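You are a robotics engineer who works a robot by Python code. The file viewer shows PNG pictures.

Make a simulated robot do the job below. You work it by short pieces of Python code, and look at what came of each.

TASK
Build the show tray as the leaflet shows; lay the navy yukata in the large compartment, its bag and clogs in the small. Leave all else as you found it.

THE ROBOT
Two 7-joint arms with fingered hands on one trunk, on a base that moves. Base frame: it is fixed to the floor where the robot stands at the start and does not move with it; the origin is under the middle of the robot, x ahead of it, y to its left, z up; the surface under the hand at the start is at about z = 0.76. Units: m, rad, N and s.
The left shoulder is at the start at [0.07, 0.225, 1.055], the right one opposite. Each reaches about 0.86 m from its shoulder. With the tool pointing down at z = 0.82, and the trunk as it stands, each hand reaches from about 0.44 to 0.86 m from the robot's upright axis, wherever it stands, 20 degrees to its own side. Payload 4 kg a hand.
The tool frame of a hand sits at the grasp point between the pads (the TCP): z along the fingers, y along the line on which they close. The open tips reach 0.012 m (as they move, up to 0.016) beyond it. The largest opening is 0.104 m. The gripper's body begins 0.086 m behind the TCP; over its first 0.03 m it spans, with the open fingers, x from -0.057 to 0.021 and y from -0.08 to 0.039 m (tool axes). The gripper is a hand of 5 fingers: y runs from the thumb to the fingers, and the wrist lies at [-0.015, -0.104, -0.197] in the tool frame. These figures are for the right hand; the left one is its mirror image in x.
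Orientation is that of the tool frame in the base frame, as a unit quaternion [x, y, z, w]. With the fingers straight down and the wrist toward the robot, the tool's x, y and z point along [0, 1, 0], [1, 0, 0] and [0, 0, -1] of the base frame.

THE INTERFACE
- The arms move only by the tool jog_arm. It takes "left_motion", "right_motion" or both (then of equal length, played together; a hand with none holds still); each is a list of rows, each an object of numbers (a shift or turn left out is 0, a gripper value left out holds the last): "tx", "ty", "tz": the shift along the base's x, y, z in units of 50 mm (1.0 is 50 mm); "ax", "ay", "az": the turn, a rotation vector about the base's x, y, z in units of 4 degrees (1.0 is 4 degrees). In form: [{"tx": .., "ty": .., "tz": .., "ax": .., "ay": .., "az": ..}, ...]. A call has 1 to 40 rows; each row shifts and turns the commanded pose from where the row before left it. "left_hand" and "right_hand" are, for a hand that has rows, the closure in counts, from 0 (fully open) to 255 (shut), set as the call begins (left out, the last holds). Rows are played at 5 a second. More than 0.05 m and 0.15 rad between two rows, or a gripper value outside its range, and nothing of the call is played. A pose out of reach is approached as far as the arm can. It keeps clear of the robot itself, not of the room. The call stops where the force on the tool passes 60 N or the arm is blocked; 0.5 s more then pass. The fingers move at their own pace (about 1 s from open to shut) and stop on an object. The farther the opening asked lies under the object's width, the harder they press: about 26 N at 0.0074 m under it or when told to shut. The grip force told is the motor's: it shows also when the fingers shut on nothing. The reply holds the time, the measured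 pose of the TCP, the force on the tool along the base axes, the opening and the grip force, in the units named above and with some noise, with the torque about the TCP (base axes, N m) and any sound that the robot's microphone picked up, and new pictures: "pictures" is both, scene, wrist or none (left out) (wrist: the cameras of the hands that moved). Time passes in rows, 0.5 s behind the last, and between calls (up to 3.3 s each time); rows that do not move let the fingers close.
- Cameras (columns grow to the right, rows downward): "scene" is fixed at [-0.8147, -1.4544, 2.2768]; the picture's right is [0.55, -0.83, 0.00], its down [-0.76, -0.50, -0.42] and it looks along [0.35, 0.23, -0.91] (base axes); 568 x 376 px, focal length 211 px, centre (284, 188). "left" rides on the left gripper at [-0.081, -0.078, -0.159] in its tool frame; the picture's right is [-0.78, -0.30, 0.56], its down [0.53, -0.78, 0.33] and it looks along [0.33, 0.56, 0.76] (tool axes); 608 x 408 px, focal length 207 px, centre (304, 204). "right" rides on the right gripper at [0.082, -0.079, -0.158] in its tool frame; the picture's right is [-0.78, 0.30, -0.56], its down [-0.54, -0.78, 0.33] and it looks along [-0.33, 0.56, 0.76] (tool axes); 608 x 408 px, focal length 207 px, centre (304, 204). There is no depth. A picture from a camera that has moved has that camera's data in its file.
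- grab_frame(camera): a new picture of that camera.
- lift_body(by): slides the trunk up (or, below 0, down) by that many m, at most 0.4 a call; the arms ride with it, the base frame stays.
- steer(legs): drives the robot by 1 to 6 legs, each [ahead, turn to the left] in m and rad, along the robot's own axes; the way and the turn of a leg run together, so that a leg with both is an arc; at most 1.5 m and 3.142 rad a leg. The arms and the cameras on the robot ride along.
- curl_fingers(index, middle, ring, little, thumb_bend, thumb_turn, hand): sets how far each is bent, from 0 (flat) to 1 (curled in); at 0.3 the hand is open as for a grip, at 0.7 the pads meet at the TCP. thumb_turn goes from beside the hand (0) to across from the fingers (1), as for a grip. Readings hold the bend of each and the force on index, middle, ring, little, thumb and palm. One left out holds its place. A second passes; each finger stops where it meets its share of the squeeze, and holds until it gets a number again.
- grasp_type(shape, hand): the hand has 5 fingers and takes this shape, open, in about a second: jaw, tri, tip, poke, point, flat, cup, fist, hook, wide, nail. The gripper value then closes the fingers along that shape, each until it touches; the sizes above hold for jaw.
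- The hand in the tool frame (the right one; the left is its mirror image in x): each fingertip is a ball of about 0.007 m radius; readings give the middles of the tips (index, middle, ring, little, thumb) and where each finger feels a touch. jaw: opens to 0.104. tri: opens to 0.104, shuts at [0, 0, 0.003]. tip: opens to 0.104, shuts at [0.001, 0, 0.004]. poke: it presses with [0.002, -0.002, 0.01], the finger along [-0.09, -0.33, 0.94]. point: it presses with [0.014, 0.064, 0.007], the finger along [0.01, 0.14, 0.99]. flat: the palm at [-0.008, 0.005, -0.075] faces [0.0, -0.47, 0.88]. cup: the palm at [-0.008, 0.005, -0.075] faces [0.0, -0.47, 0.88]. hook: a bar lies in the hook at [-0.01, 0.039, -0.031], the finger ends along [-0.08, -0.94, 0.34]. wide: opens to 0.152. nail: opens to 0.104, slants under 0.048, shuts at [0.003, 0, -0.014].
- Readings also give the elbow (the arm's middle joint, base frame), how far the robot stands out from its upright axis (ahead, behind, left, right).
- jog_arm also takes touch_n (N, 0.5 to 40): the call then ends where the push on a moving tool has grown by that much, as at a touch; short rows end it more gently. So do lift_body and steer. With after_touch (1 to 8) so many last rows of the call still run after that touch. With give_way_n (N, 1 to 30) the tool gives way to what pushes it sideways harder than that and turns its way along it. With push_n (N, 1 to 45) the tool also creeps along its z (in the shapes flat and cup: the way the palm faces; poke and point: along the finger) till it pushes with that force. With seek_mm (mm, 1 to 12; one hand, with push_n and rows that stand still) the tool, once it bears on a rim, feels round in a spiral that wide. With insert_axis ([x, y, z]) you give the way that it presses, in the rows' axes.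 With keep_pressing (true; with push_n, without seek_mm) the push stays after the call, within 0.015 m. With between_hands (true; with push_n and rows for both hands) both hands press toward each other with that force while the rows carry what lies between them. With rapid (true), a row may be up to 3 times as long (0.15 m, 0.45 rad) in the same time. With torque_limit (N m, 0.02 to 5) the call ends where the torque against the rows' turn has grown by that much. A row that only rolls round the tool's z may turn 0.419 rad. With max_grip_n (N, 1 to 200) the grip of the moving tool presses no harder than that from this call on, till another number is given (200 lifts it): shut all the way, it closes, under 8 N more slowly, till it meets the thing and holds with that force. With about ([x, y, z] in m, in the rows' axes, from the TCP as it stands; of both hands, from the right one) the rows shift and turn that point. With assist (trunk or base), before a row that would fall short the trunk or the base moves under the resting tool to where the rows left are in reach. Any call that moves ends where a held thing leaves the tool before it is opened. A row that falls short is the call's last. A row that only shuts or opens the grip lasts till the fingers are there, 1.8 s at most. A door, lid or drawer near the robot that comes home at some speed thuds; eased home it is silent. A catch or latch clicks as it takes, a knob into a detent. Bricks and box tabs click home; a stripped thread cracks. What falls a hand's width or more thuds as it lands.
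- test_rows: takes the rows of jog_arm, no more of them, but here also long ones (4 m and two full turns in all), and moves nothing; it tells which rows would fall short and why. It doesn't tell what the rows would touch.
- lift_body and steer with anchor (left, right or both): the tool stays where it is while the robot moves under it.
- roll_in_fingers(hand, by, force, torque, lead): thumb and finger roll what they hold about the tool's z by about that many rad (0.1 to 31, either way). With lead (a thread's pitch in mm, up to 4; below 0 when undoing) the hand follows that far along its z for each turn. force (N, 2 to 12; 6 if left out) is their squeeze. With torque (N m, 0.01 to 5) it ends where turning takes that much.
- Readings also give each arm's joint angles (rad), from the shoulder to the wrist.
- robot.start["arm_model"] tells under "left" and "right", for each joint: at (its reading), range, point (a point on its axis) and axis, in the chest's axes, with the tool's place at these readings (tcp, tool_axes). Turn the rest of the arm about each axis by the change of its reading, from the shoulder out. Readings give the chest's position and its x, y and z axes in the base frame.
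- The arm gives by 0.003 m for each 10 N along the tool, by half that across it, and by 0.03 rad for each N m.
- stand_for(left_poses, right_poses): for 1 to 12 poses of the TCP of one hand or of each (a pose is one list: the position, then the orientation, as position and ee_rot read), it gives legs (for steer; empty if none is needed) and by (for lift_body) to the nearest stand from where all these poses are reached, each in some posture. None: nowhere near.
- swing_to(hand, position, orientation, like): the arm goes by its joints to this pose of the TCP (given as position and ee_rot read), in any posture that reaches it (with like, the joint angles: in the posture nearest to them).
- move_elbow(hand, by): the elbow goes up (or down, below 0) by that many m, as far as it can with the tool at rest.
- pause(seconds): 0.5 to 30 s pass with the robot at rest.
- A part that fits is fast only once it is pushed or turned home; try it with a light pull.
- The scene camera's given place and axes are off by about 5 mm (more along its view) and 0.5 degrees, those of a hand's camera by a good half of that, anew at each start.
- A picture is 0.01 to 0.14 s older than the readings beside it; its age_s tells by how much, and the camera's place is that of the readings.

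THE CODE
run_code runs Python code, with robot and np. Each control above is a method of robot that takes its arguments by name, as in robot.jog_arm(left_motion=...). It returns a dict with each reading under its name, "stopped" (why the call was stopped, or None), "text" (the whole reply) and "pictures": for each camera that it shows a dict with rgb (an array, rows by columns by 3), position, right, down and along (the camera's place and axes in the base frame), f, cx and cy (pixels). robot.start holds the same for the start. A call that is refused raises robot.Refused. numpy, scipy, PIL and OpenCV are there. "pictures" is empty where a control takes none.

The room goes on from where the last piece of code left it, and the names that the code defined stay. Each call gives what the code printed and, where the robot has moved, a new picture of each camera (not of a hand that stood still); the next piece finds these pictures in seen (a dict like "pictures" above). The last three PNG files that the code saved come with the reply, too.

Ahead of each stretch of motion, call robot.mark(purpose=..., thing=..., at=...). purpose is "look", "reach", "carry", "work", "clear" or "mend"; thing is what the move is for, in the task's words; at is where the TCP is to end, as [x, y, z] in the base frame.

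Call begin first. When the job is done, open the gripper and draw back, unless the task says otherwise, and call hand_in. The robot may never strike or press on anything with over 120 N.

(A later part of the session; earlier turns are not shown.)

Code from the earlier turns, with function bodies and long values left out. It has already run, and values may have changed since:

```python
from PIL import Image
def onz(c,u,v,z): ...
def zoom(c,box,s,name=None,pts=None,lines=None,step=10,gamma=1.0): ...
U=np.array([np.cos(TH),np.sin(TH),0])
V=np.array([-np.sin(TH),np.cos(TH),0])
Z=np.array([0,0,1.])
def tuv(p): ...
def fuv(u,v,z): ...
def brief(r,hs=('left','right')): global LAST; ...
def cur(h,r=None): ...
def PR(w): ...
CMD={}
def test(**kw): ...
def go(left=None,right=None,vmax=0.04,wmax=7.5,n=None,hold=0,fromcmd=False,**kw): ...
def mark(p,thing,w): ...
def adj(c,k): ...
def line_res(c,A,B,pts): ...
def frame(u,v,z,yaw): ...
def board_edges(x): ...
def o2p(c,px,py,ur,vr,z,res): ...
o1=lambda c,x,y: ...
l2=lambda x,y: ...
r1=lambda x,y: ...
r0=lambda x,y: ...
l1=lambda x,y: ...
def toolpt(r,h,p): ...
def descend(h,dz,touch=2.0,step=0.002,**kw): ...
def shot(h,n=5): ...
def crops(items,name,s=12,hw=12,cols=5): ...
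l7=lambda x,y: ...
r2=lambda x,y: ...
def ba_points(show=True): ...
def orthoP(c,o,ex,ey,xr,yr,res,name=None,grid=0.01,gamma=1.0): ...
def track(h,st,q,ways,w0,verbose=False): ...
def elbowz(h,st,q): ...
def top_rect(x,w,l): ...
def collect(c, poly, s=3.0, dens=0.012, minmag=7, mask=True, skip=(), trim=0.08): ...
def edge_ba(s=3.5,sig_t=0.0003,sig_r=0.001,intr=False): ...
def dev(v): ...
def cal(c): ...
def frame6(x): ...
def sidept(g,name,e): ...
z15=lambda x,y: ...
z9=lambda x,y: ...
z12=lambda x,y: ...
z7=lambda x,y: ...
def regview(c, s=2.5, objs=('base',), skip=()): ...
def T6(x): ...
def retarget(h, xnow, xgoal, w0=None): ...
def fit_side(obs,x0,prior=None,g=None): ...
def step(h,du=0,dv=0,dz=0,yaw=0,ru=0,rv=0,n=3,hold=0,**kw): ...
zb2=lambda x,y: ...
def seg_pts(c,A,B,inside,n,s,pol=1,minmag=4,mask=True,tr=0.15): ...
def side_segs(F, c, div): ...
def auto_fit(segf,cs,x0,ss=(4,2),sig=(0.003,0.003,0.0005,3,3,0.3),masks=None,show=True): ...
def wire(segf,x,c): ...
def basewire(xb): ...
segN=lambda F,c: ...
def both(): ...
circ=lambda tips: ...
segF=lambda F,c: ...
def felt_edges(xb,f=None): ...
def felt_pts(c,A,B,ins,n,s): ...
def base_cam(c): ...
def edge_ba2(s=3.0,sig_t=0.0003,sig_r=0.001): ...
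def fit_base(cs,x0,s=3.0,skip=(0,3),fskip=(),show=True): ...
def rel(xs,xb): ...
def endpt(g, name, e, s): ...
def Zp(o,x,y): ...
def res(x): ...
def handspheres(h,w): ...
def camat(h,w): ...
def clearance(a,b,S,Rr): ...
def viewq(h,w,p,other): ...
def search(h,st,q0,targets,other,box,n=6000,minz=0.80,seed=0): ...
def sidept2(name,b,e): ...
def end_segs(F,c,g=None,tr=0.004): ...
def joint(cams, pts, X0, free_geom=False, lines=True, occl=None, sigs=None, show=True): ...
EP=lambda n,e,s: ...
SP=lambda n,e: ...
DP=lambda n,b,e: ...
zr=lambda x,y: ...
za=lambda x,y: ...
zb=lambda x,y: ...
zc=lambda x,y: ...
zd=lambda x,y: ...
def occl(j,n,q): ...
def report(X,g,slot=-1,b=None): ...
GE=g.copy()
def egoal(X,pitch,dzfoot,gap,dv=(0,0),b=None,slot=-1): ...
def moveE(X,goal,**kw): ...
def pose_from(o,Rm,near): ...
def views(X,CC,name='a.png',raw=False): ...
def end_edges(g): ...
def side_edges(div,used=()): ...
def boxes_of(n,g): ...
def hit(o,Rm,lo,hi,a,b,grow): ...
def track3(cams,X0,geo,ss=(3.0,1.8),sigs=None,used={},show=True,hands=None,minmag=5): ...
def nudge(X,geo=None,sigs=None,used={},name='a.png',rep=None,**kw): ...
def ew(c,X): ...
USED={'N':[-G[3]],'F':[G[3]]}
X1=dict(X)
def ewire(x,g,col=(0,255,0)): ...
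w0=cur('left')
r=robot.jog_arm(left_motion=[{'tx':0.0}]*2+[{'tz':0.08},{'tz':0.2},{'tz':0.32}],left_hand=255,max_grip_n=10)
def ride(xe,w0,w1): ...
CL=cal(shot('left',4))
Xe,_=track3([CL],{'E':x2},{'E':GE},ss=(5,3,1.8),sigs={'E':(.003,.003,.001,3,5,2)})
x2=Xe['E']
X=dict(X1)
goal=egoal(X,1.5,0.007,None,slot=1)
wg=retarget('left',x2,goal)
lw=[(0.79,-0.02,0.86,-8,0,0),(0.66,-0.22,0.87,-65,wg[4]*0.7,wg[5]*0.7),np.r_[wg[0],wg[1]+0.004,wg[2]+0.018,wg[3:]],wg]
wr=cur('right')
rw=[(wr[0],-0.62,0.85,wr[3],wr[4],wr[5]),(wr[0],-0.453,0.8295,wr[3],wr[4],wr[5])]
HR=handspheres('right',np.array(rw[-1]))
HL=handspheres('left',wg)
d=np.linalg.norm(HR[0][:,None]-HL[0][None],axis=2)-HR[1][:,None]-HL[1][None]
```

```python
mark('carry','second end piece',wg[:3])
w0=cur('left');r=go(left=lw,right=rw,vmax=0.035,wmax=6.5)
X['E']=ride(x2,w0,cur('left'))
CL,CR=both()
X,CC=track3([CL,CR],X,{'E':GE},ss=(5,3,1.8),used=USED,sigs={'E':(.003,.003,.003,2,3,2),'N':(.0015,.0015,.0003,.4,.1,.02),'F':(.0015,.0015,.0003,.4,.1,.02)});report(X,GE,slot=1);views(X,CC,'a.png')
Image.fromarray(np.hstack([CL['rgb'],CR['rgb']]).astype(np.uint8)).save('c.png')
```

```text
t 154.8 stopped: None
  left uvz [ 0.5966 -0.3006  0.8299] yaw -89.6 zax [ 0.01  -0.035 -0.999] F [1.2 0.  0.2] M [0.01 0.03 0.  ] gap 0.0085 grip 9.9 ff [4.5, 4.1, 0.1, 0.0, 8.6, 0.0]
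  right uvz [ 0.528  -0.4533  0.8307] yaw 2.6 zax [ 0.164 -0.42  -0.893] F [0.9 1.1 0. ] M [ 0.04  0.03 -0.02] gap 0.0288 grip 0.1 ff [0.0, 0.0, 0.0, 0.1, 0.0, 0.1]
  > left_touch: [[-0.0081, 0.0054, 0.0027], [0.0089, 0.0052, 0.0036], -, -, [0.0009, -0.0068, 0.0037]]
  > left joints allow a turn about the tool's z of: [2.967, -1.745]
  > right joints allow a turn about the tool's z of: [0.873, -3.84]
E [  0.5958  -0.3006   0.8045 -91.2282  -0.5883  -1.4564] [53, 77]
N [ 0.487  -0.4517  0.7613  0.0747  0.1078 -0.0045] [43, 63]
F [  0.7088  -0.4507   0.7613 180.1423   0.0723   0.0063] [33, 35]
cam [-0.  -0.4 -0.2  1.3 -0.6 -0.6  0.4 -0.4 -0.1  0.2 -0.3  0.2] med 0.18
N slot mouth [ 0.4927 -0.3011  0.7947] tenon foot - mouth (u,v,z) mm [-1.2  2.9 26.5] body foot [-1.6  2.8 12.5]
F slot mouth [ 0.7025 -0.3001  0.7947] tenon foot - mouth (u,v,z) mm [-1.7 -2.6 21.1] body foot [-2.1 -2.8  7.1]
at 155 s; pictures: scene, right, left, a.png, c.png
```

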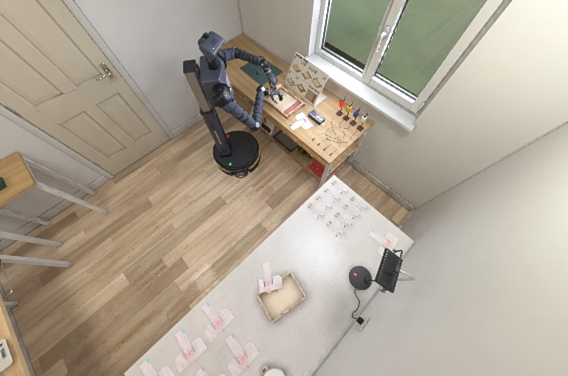

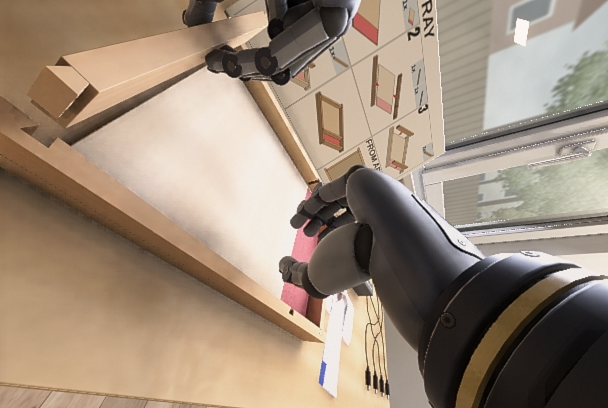

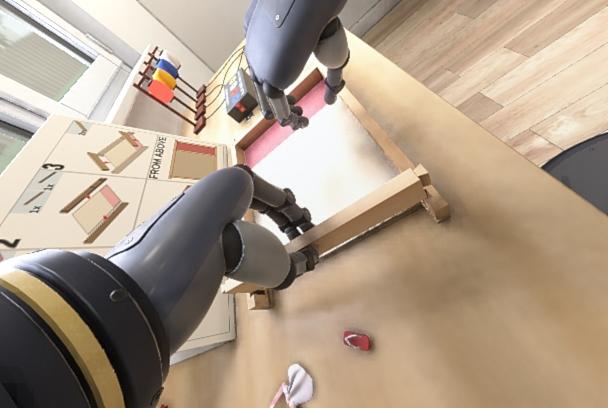

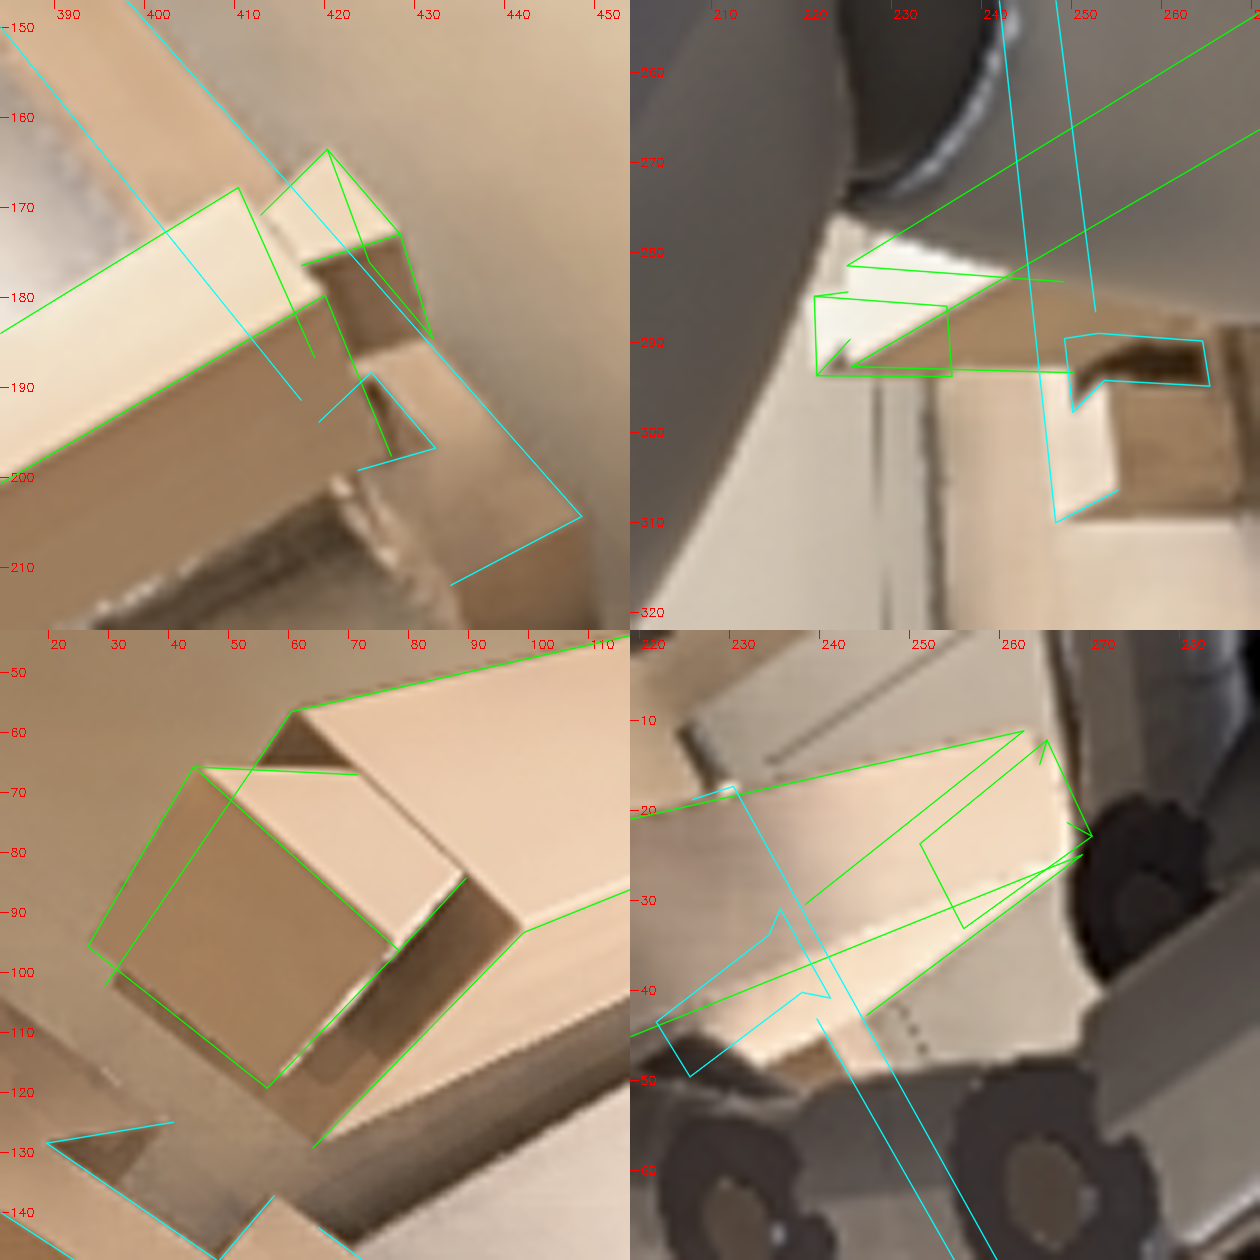

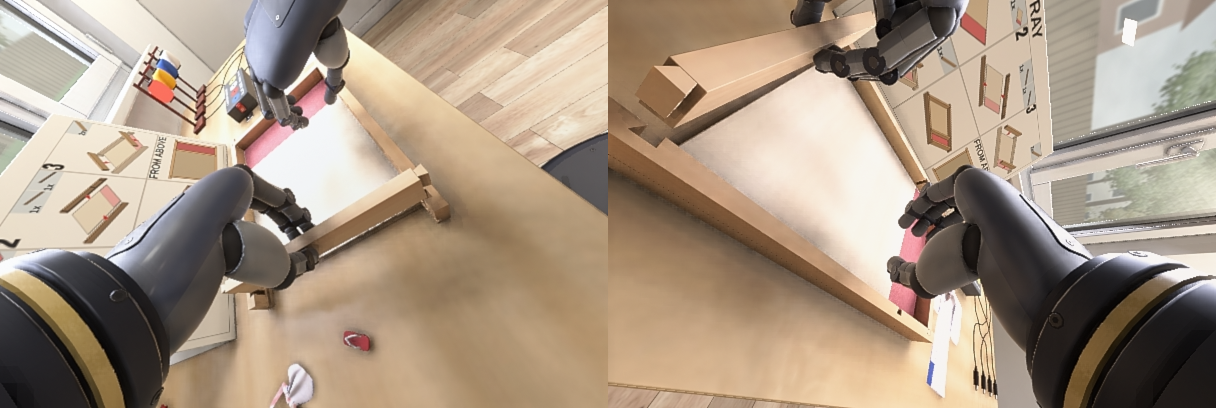

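```python
Xa=dict(X)
for p0,y0 in ((1.5,-89.6),(0,-90),(-1.5,-91)):
    Xi=dict(Xa);Xi['E']=np.array([0.5965,-0.3005,0.8047,y0,0,p0])
    Xi,CCi=track3([CL,CR],Xi,{'E':GE},ss=(3,2,1.5),used=USED,sigs={'E':(.003,.003,.003,2,3,2)});report(Xi,GE,slot=1)
    if p0==1.5: Xb,CCb=Xi,CCi
zoom(CC[1],(10,0,290,160),4.5,'b.png',gamma=0.8,lines=ewire(X['E'],GE)+ewire(Xb['E'],GE,(255,0,255)));
zoom(CC[0],(205,150,455,320),5,'c.png',gamma=0.8,lines=ewire(X['E'],GE)+ewire(Xb['E'],GE,(255,0,255)));
zoom(CC[1],(10,0,290,160),4.5,'a.png',gamma=0.8);
```

```text
E [  0.5958  -0.3002   0.8026 -90.0551   1.9086   0.6294] [55, 35]
N [ 0.4869 -0.4517  0.7611  0.0667  0.1184 -0.0048] [46, 63]
F [  0.7088  -0.4507   0.7612 180.1264   0.0846   0.0056] [31, 36]
cam [-0.  -0.4 -0.2  1.  -0.6 -0.6  0.2 -0.4 -0.1 -0.2 -0.   0. ] med 0.14
N slot mouth [ 0.4927 -0.3011  0.7946] tenon foot - mouth (u,v,z) mm [-1.7  0.6 20.9] body foot [-1.6  1.1  6.9]
F slot mouth [ 0.7026 -0.3001  0.7946] tenon foot - mouth (u,v,z) mm [-2.3 -0.7 23.1] body foot [-2.1 -0.2  9.2]
E [  0.5958  -0.3006   0.8045 -91.2233  -0.6119  -1.4547] [53, 76]
N [ 0.4869 -0.4517  0.7611  0.0735  0.1182 -0.006 ] [45, 63]
F [  0.7089  -0.4507   0.7611 180.1279   0.084    0.0055] [33, 35]
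cam [-0.  -0.3 -0.2  1.3 -0.5 -0.5  0.4 -0.3 -0.1  0.1 -0.5  0.1] med 0.18
N slot mouth [ 0.4927 -0.3011  0.7946] tenon foot - mouth (u,v,z) mm [-1.2  2.9 26.6] body foot [-1.5  2.8 12.6]
F slot mouth [ 0.7026 -0.3002  0.7946] tenon foot - mouth (u,v,z) mm [-1.8 -2.6 21.2] body foot [-2.2 -2.7  7.2]
E [  0.5958  -0.3006   0.8045 -91.2306  -0.5996  -1.539 ] [55, 84]
N [ 0.4869 -0.4516  0.7611  0.0702  0.1174 -0.0056] [45, 63]
F [  0.7088  -0.4507   0.7611 180.1289   0.0841   0.0054] [33, 35]
cam [-0.1 -0.3 -0.2  1.4 -0.4 -0.7  0.3 -0.3 -0.1  0.1 -0.4  0.1] med 0.15
N slot mouth [ 0.4927 -0.3011  0.7946] tenon foot - mouth (u,v,z) mm [-1.1  2.9 26.7] body foot [-1.5  2.8 12.8]
F slot mouth [ 0.7026 -0.3001  0.7946] tenon foot - mouth (u,v,z) mm [-1.8 -2.6 21.1] body foot [-2.2 -2.7  7.1]
Traceback (most recent call last):
  File "code104", line 6, in <module>
    zoom(CC[1],(10,0,290,160),4.5,'b.png',gamma=0.8,lines=ewire(X['E'],GE)+ewire(Xb['E'],GE,(255,0,255)));
    ~~~~^^^^^^^^^^^^^^^^^^^^^^^^^^^^^^^^^^^^^^^^^^^^^^^^^^^^^^^^^^^^^^^^^^^^^^^^^^^^^^^^^^^^^^^^^^^^^^^^^
  File "code5", line 8, in zoom
    im=cv2.resize(sub,((x1-x0)*s,(y1-y0)*s),interpolation=cv2.INTER_CUBIC)
cv2.error: OpenCV(4.12.0) :-1: error: (-5:Bad argument) in function 'resize'
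> Overload resolution failed:
>  - Can't parse 'dsize'. Sequence item with index 0 has a wrong type
>  - Can't parse 'dsize'. Sequence item with index 0 has a wrong type
at 155 s; pictures: none, as the robot has not moved
```

```python
zoom(CC[1],(10,0,290,160),5,'b.png',gamma=0.8,lines=ewire(X['E'],GE)+ewire(Xb['E'],GE,(255,0,255)));
zoom(CC[0],(205,150,455,320),5,'c.png',gamma=0.8,lines=ewire(X['E'],GE)+ewire(Xb['E'],GE,(255,0,255)));
zoom(CC[1],(10,0,290,160),5,'a.png',gamma=1.3);
```

```text
at 155 s; pictures: b.png, c.png, a.png
```

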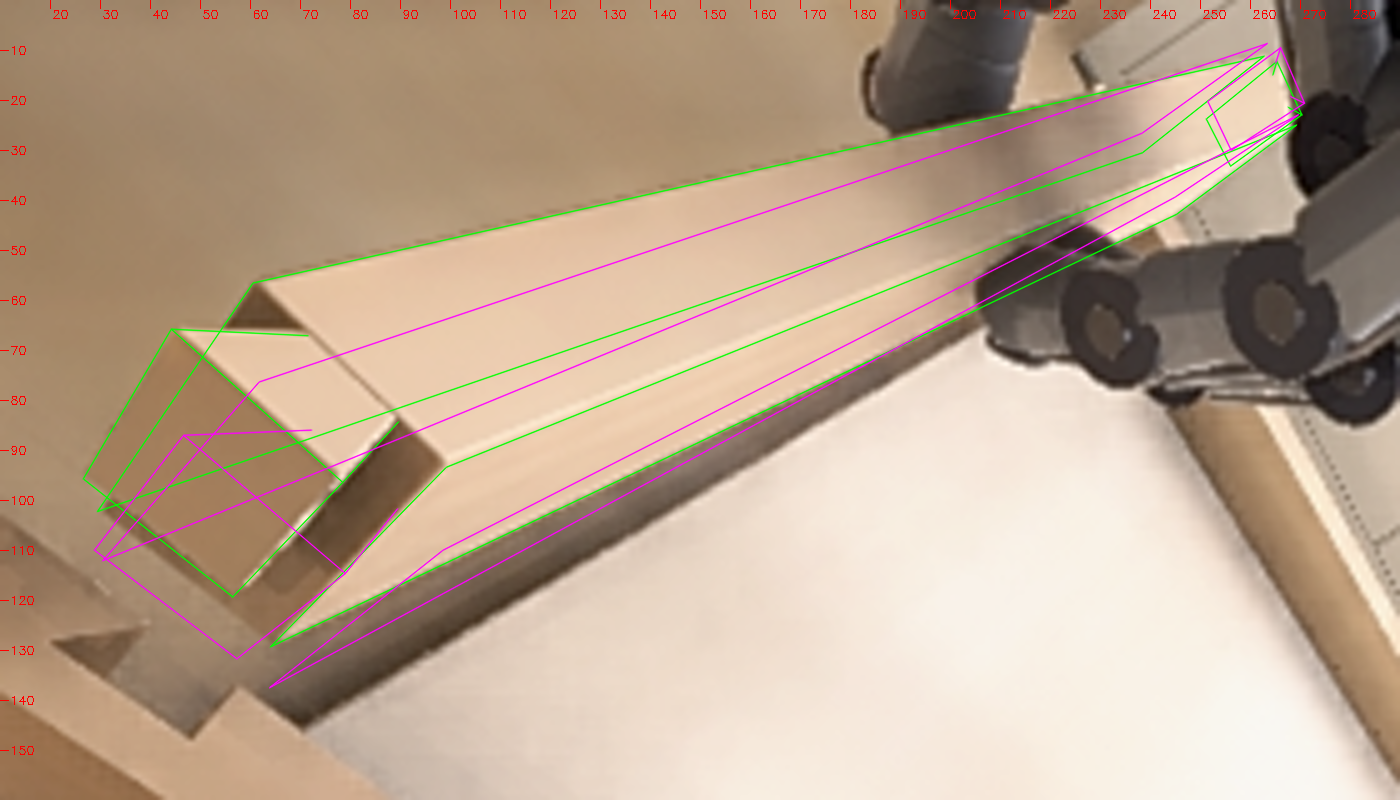

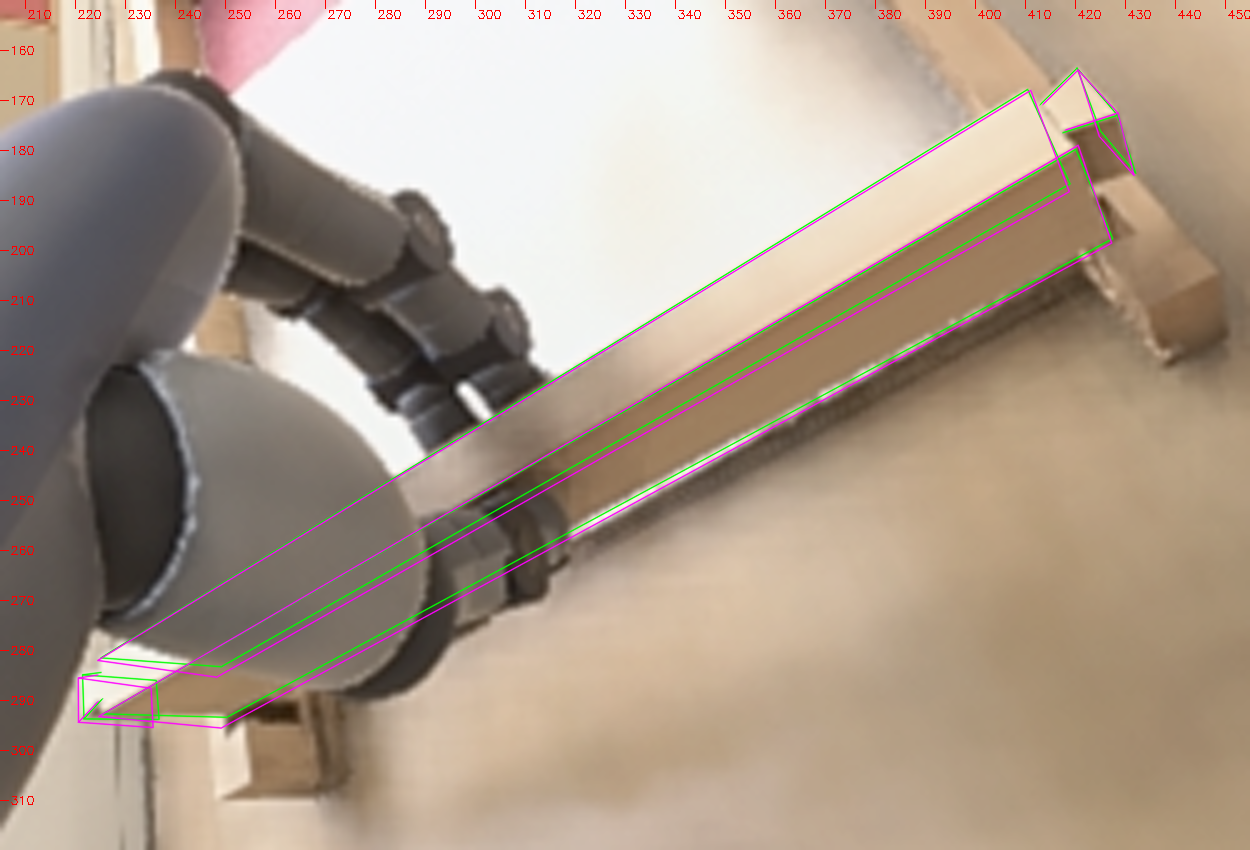

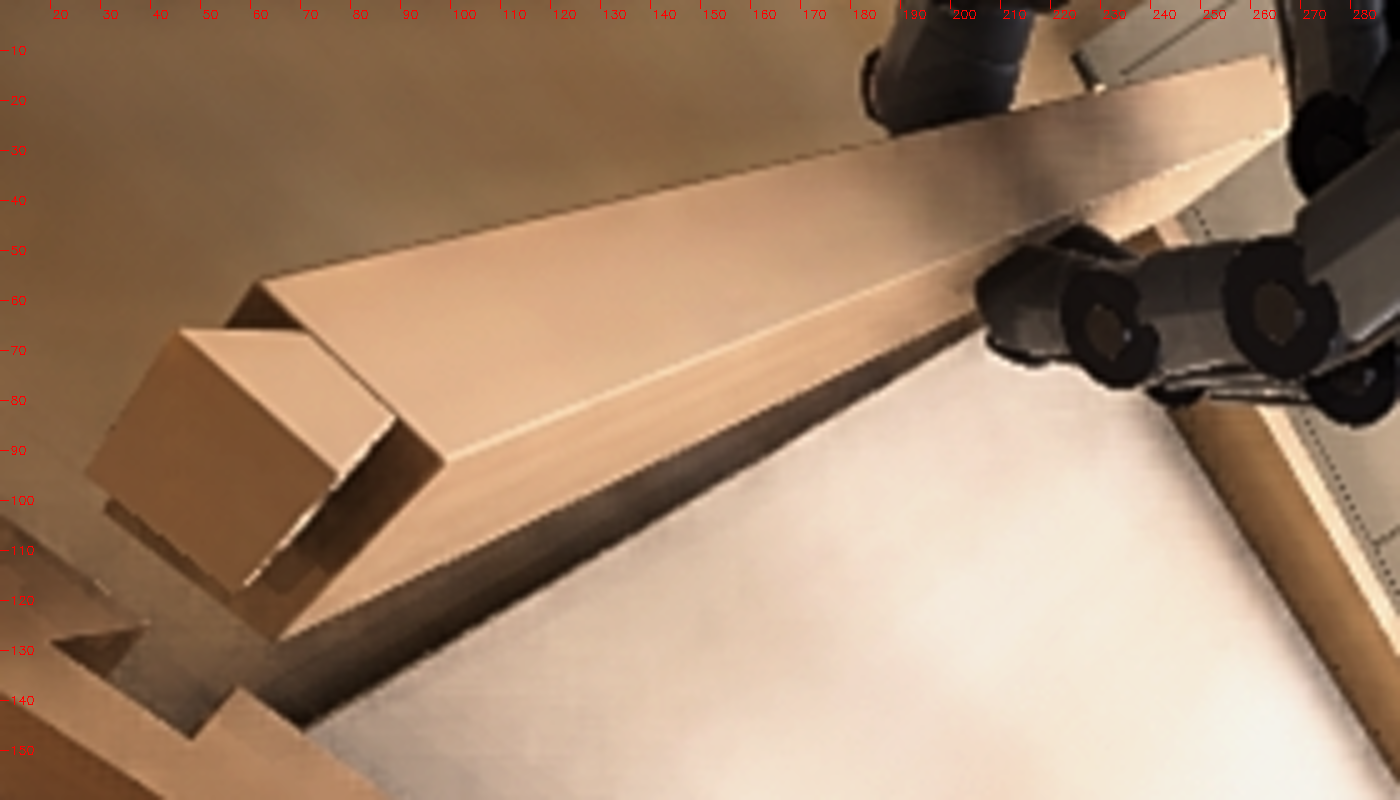

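```python
X=Xi;CC=CCi
# left edge of the base, from the right camera
pp=[tuv(onz(CC[1],q,0.7697)) for q in ((73,144.2),(150,99),(200,69.5))];print(np.round(pp,4))
def place(X,goal,name='a.png',rep={},used=None,g=None,**kw):
    g=GE if g is None else g
    X2=dict(X);X2['E']=moveE(X,goal,**kw);CL,CR=both()
    X3,CC=track3([CL,CR],X2,{'E':g},ss=(5,3,1.8),used=used or USED);report(X3,g,**rep);views(X3,CC,name);return X3,CC
mark('work','second end piece: slide down into the dovetail slots',(0.5975,-0.3006,0.787))
goal=egoal(X,-1.5,0.003,-0.0007,slot=1);print(goal)
X,CC=place(X,goal,rep=dict(slot=1),n=4,touch_n=3)
```

```text
Traceback (most recent call last):
  File "code106", line 3, in <module>
    pp=[tuv(onz(CC[1],q,0.7697)) for q in ((73,144.2),(150,99),(200,69.5))];print(np.round(pp,4))
            ~~~^^^^^^^^^^^^^^^^
TypeError: onz() missing 1 required positional argument: 'z'
at 155 s; pictures: none, as the robot has not moved
```

```python
pp=[tuv(onz(CC[1],q[0],q[1],0.7697)) for q in ((73,144.2),(150,99),(200,69.5))];print(np.round(pp,4))
def place(X,goal,name='a.png',rep={},used=None,g=None,**kw):
    g=GE if g is None else g
    X2=dict(X);X2['E']=moveE(X,goal,**kw);CL,CR=both()
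    X3,CC=track3([CL,CR],X2,{'E':g},ss=(5,3,1.8),used=used or USED);report(X3,g,**rep);views(X3,CC,name);return X3,CC
mark('work','second end piece: slide down into the dovetail slots',(0.5975,-0.3006,0.787))
goal=egoal(X,-1.5,0.003,-0.0007,slot=1);print(goal)
X,CC=place(X,goal,rep=dict(slot=1),n=4,touch_n=3)
```

```text
[[ 0.5065 -0.3073  0.7697]
 [ 0.5707 -0.3072  0.7697]
 [ 0.6456 -0.3069  0.7697]]
[  0.5966  -0.3006   0.7949 -89.7395   0.      -1.5   ]
t 156.0 stopped: None
  left uvz [ 0.5978 -0.3024  0.8209] yaw -88.2 zax [ 0.015 -0.02  -1.   ] F [ 0.  -0.1  0.7] M [ 0.    0.   -0.03] gap 0.0085 grip 10.0 ff [4.5, 4.3, 0.1, 0.0, 8.6, 0.1]
  > left_touch: [[-0.0086, 0.0049, 0.003], [0.0099, 0.0055, 0.0048], -, -, [0.0008, -0.0065, 0.0026]]
  > left joints allow a turn about the tool's z of: [2.967, -1.745]
E [  0.597   -0.301    0.7955 -89.8743   0.0423  -1.1988] [54, 86]
N [ 0.487  -0.4518  0.761   0.0306  0.1252 -0.0076] [41, 63]
F [  0.7092  -0.4509   0.761  180.115    0.0967   0.0035] [32, 39]
cam [ 0.2 -0.3 -0.5  1.3 -0.2 -0.7  0.5 -0.3  0.1 -0.5 -0.4  0. ] med 0.17
N slot mouth [ 0.4929 -0.3012  0.7944] tenon foot - mouth (u,v,z) mm [-0.3 -0.  17.2] body foot [-0.6 -0.   3.2]
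F slot mouth [ 0.7029 -0.3003  0.7945] tenon foot - mouth (u,v,z) mm [-1.  -0.5 12.8] body foot [-1.2 -0.5 -1.2]
at 156 s; pictures: scene, left, a.png
```

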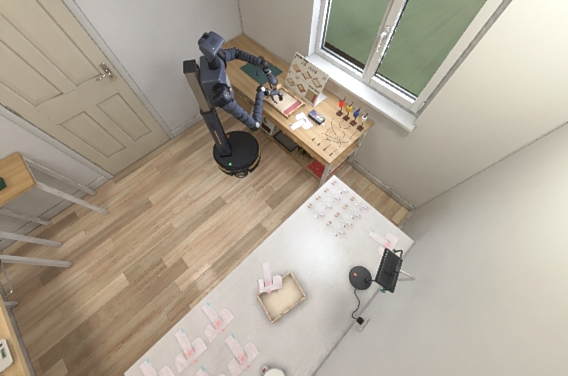

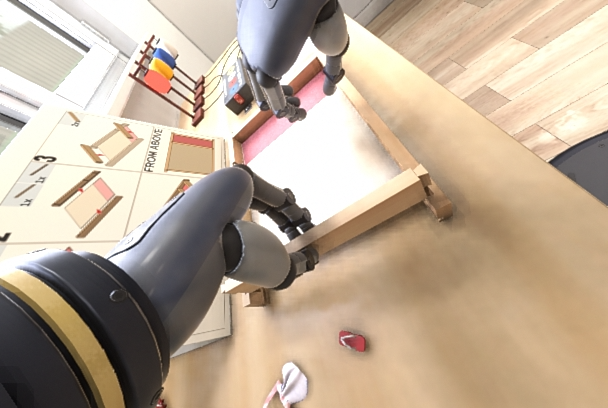

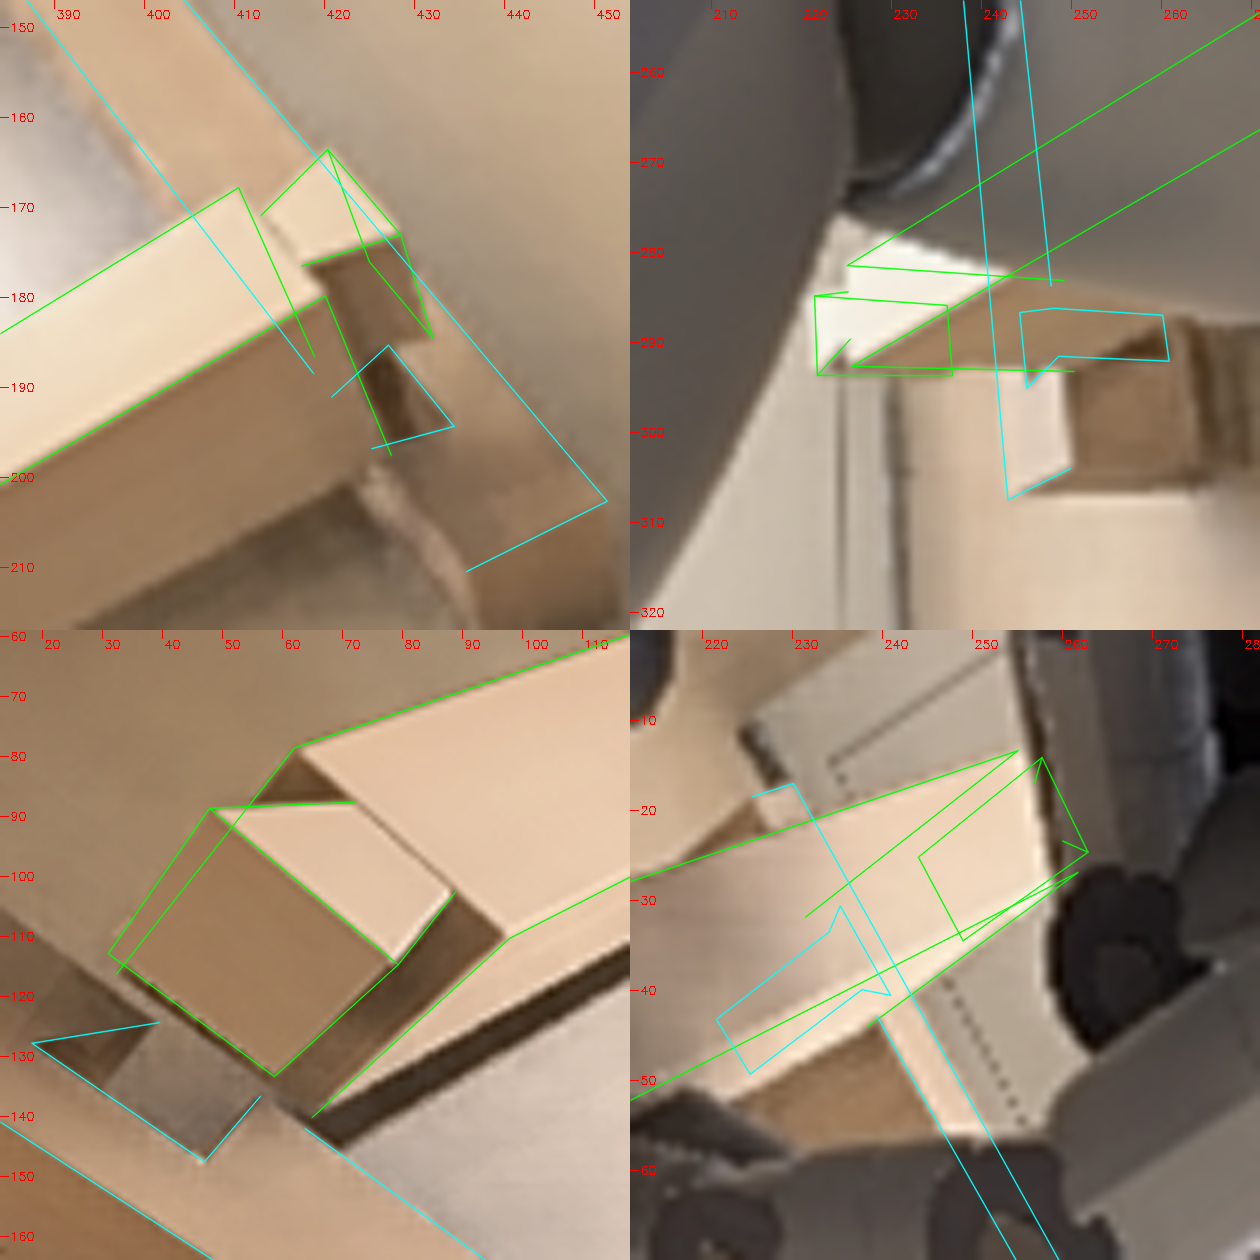

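```python
def row(du=0,dv=0,dz=0,yaw=0,ru=0,rv=0):
    t=fuv(du,dv,dz)/0.05;a=(yaw*Z+ru*U+rv*V)/4
    return dict(zip(('tx','ty','tz','ax','ay','az'),[float(x) for x in np.r_[t,a]]))
def play(X,rows,g=None,rep={},used=None,name='a.png',sigs=None,**kw):
    g=GE if g is None else g
    w0=cur('left');r=robot.jog_arm(left_motion=rows,**kw);brief(r,['left']);CMD.pop('left',None)
    if 'left_mean force' in r: print('  mean F',tuv(r['left_mean force']).round(2))
    X2=dict(X);X2['E']=ride(X['E'],w0,cur('left'));CL,CR=both()
    X3,CC=track3([CL,CR],X2,{'E':g},ss=(5,3,1.8),used=used or USED,sigs=sigs);report(X3,g,**rep);views(X3,CC,name);return X3,CC
X,CC=play(X,[row(du=0.001,dv=0.0002,dz=-0.0008,yaw=0.12)]+[row(dz=-0.0022,rv=-0.15)]*4,rep=dict(slot=1),touch_n=2.5)
```

```text
t 157.4 stopped: None
  left uvz [ 0.5985 -0.3011  0.8109] yaw -88.3 zax [ 0.027 -0.021 -0.999] F [-0.9  0.5 -0.6] M [0.07 0.02 0.  ] gap 0.0069 grip 10.1 ff [4.0, 4.5, 0.0, 0.0, 8.4, 0.0]
  > left_touch: [[-0.0079, 0.0052, 0.0036], [0.008, 0.0058, 0.0041], -, -, [0.0003, -0.0075, 0.0027]]
  > left joints allow a turn about the tool's z of: [2.967, -1.745]
E [  0.5988  -0.2994   0.7854 -88.5321   1.6369   2.6156] [53, 71]
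N [ 0.487  -0.4519  0.7609  0.0303  0.1306 -0.0076] [47, 57]
F [  0.7097  -0.4507   0.7609 180.04     0.106    0.0009] [35, 44]
cam [ 0.2 -0.2 -0.3  1.3 -0.7 -0.6  0.5 -0.2  0.  -0.6 -0.1 -0.2] med 0.15
N slot mouth [ 0.4929 -0.3013  0.7943] tenon foot - mouth (u,v,z) mm [ 0.8 -1.1  0.2] body foot [  1.4  -0.6 -13.7]
F slot mouth [ 0.7036 -0.3002  0.7944] tenon foot - mouth (u,v,z) mm [-0.9  2.9  9.8] body foot [-0.3  3.3 -4.2]
at 157 s; pictures: scene, left, a.png
```

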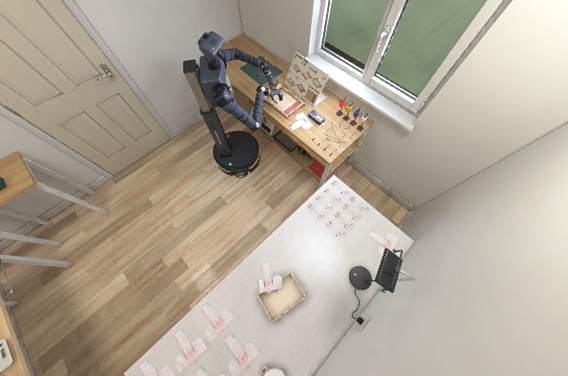

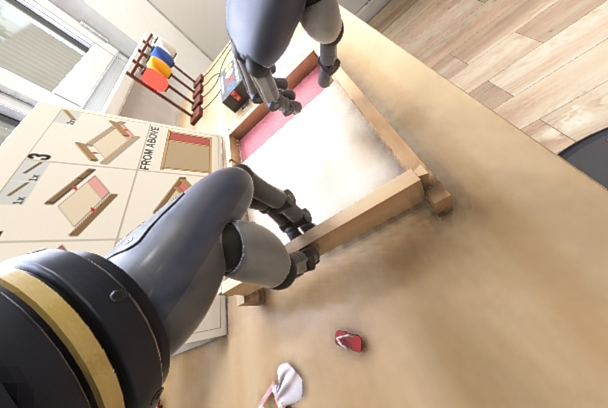

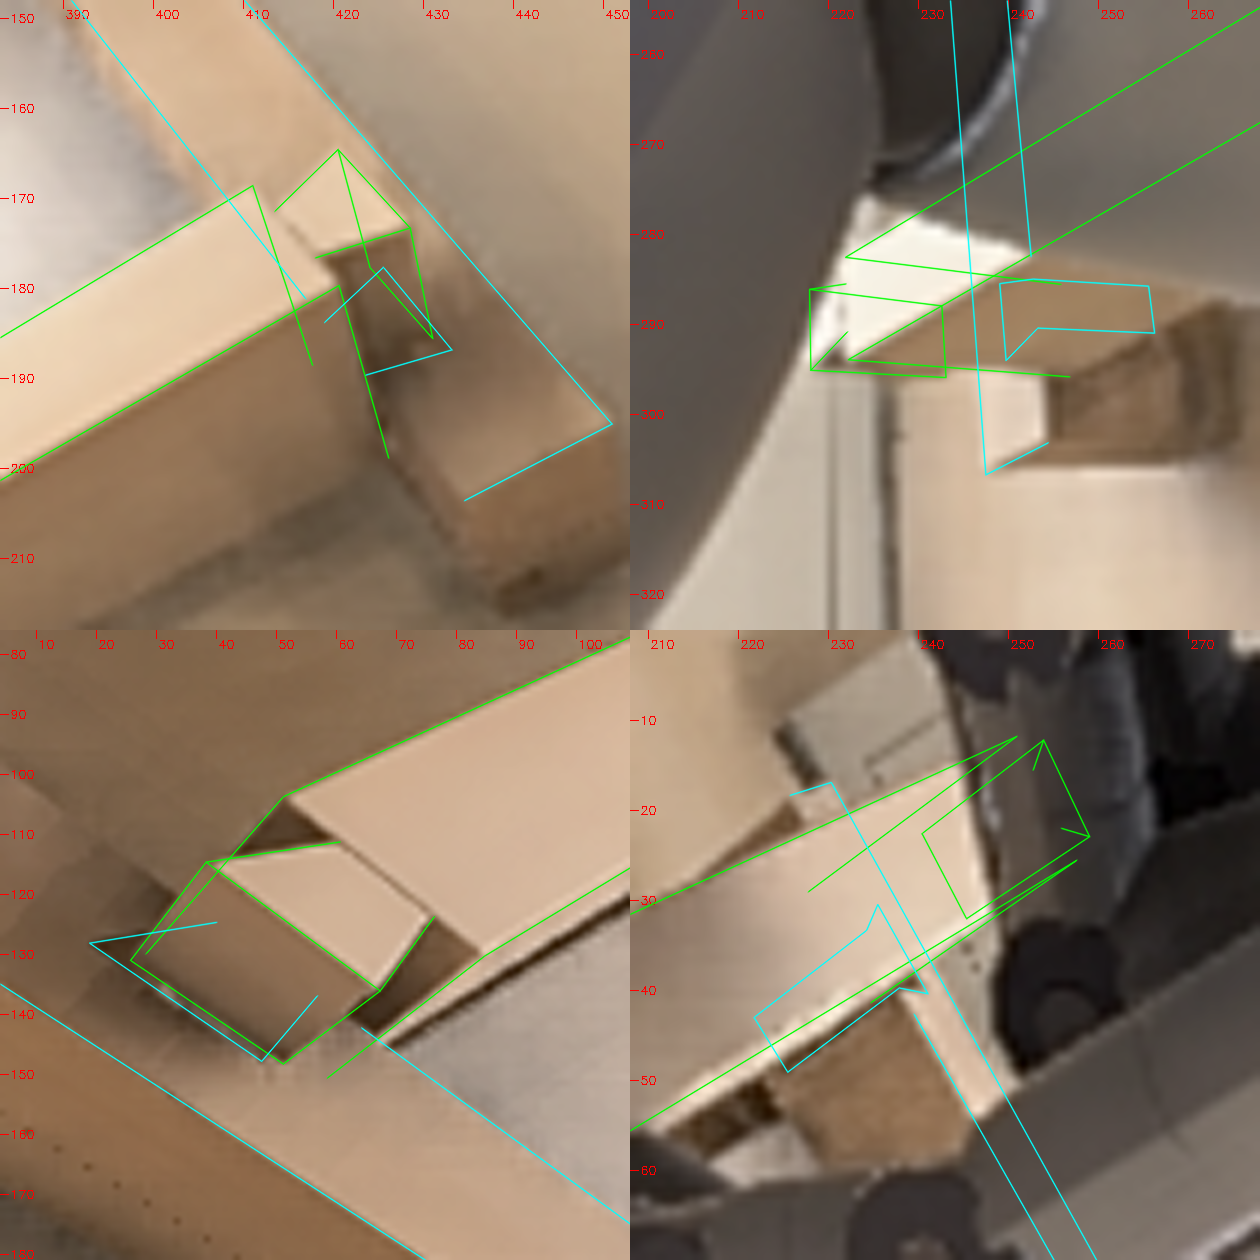

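```python
goal=egoal(X,0.9,-0.0125,0.0007,slot=1);goal[3]+=0.3;goal[4]=0.4;print(goal)
X,CC=place(X,goal,rep=dict(slot=1),n=3)
```

```text
[  0.5982  -0.3008   0.7835 -89.3893   0.4      0.9   ]
t 158.3 stopped: None
  left uvz [ 0.5976 -0.3017  0.8085] yaw -88.6 zax [-0.006 -0.039 -0.999] F [ 1.  -0.7 -1.1] M [ 0.02  0.02 -0.03] gap 0.0069 grip 9.7 ff [4.1, 4.4, 0.1, 0.0, 8.6, 0.0]
  > left_touch: [[-0.0077, 0.0048, 0.0047], [0.0081, 0.0048, 0.0038], -, -, [0.0, -0.0068, 0.0021]]
  > left joints allow a turn about the tool's z of: [2.967, -1.92]
E [  0.5977  -0.3009   0.7838 -89.0841   0.6185   0.6769] [55, 75]
N [ 0.4868 -0.4522  0.7608  0.1638  0.1366 -0.006 ] [51, 58]
F [  0.7093  -0.451    0.7608 179.9685   0.1226  -0.0013] [36, 42]
cam [ 0.2  0.3 -0.4  1.  -0.9  0.4  0.5  0.   0.2 -0.1 -0.4 -0.9] med 0.15
N slot mouth [ 0.4923 -0.3017  0.7943] tenon foot - mouth (u,v,z) mm [ 0.6 -1.1  2.2] body foot [  0.7  -0.9 -11.8]
F slot mouth [ 0.7035 -0.3004  0.7943] tenon foot - mouth (u,v,z) mm [-1.3  1.   4.7] body foot [-1.1  1.2 -9.3]
at 158 s; pictures: scene, a.png
```

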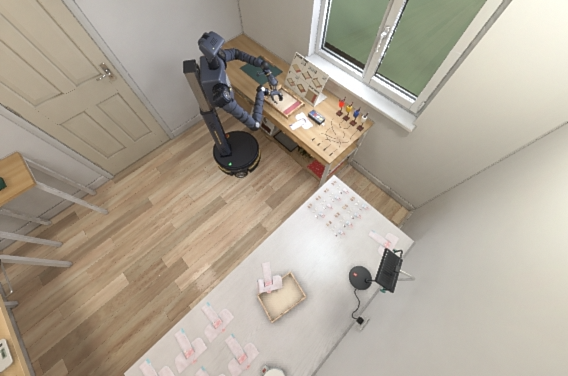

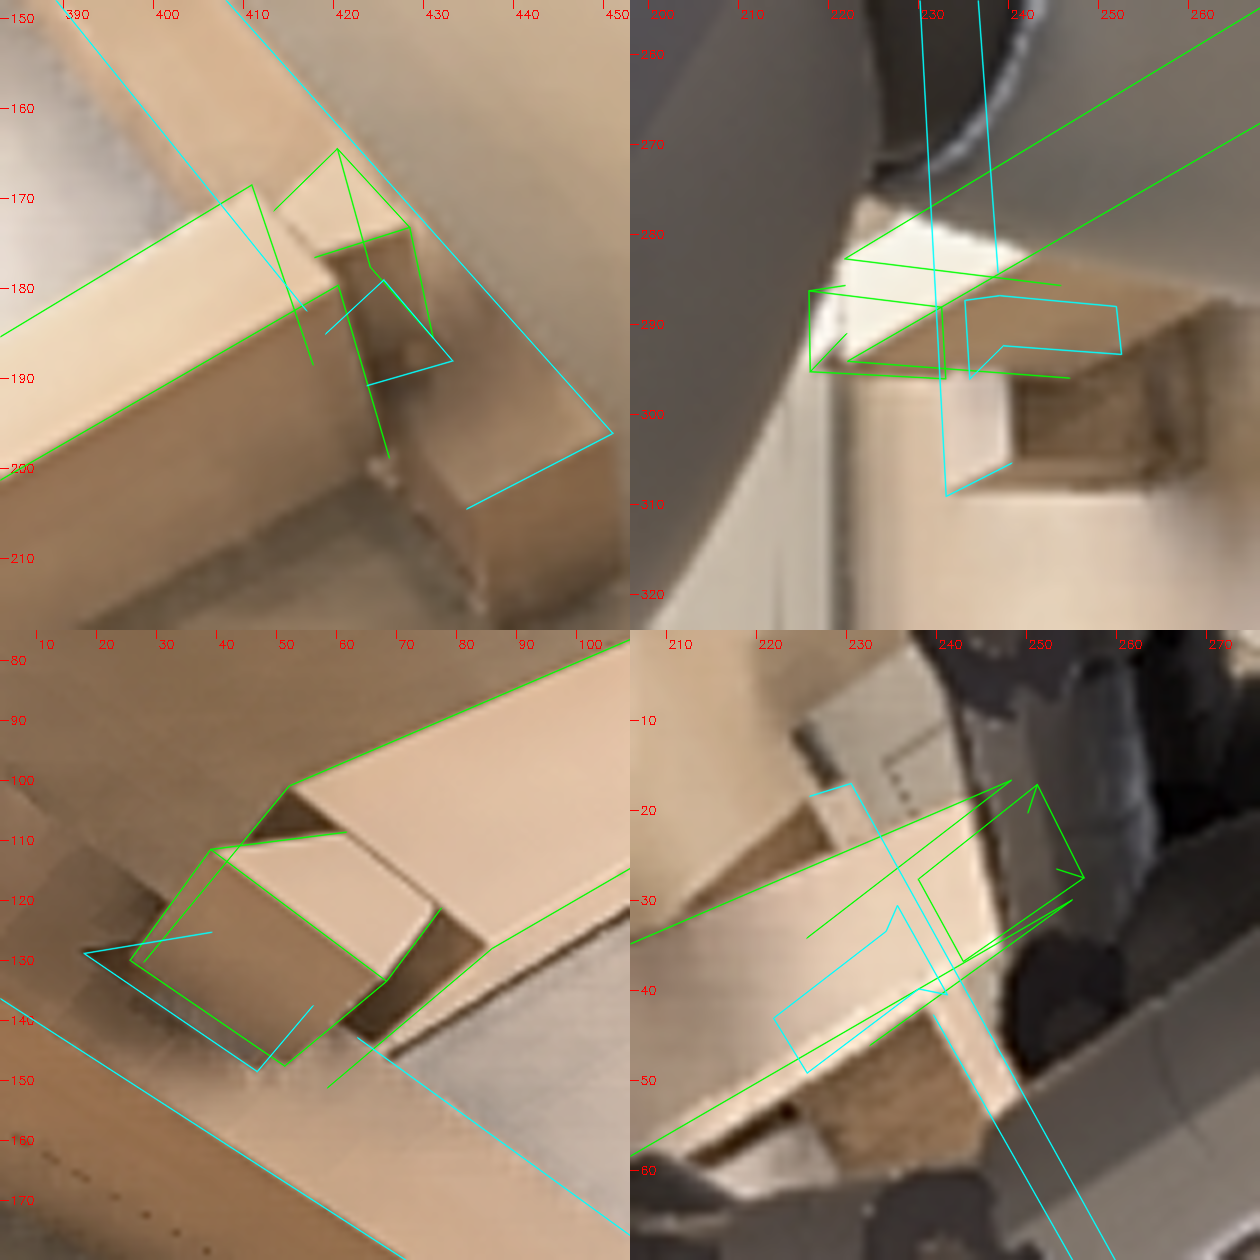

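```python
X,CC=play(X,[row(du=-0.0002,dv=0.0001,dz=-0.0004,yaw=-0.58,rv=-0.25,ru=0),row(dz=-0.0014),row(dz=-0.0016)],rep=dict(slot=1),touch_n=2.5)
```

```text
t 159.3 stopped: None
  left uvz [ 0.5985 -0.3012  0.8053] yaw -89.2 zax [ 0.001 -0.044 -0.999] F [ 0.2  0.6 -0.4] M [0.02 0.01 0.  ] gap 0.0069 grip 10.1 ff [4.0, 4.5, 0.0, 0.1, 8.5, 0.0]
  > left_touch: [[-0.0078, 0.0042, 0.0043], [0.0076, 0.005, 0.0032], -, -, [0.0008, -0.0079, 0.0027]]
  > left joints allow a turn about the tool's z of: [2.967, -1.92]
E [  0.5982  -0.3008   0.7801 -89.7414   0.1735   0.8383] [53, 75]
N [ 0.4868 -0.4519  0.7607  0.1344  0.1425 -0.0056] [50, 54]
F [  0.7096  -0.4508   0.7607 179.9608   0.1339  -0.003 ] [33, 41]
cam [ 0.1 -0.2 -0.2  1.5 -0.8 -0.   0.4 -0.1  0.  -0.  -0.3 -0.4] med 0.13
N slot mouth [ 0.4924 -0.3013  0.7942] tenon foot - mouth (u,v,z) mm [ 0.9 -0.  -1.6] body foot [  1.1   0.  -15.6]
F slot mouth [ 0.7038 -0.3002  0.7942] tenon foot - mouth (u,v,z) mm [-1.2 -0.2  1.4] body foot [ -0.9  -0.1 -12.6]
at 159 s; pictures: scene, left, a.png
```

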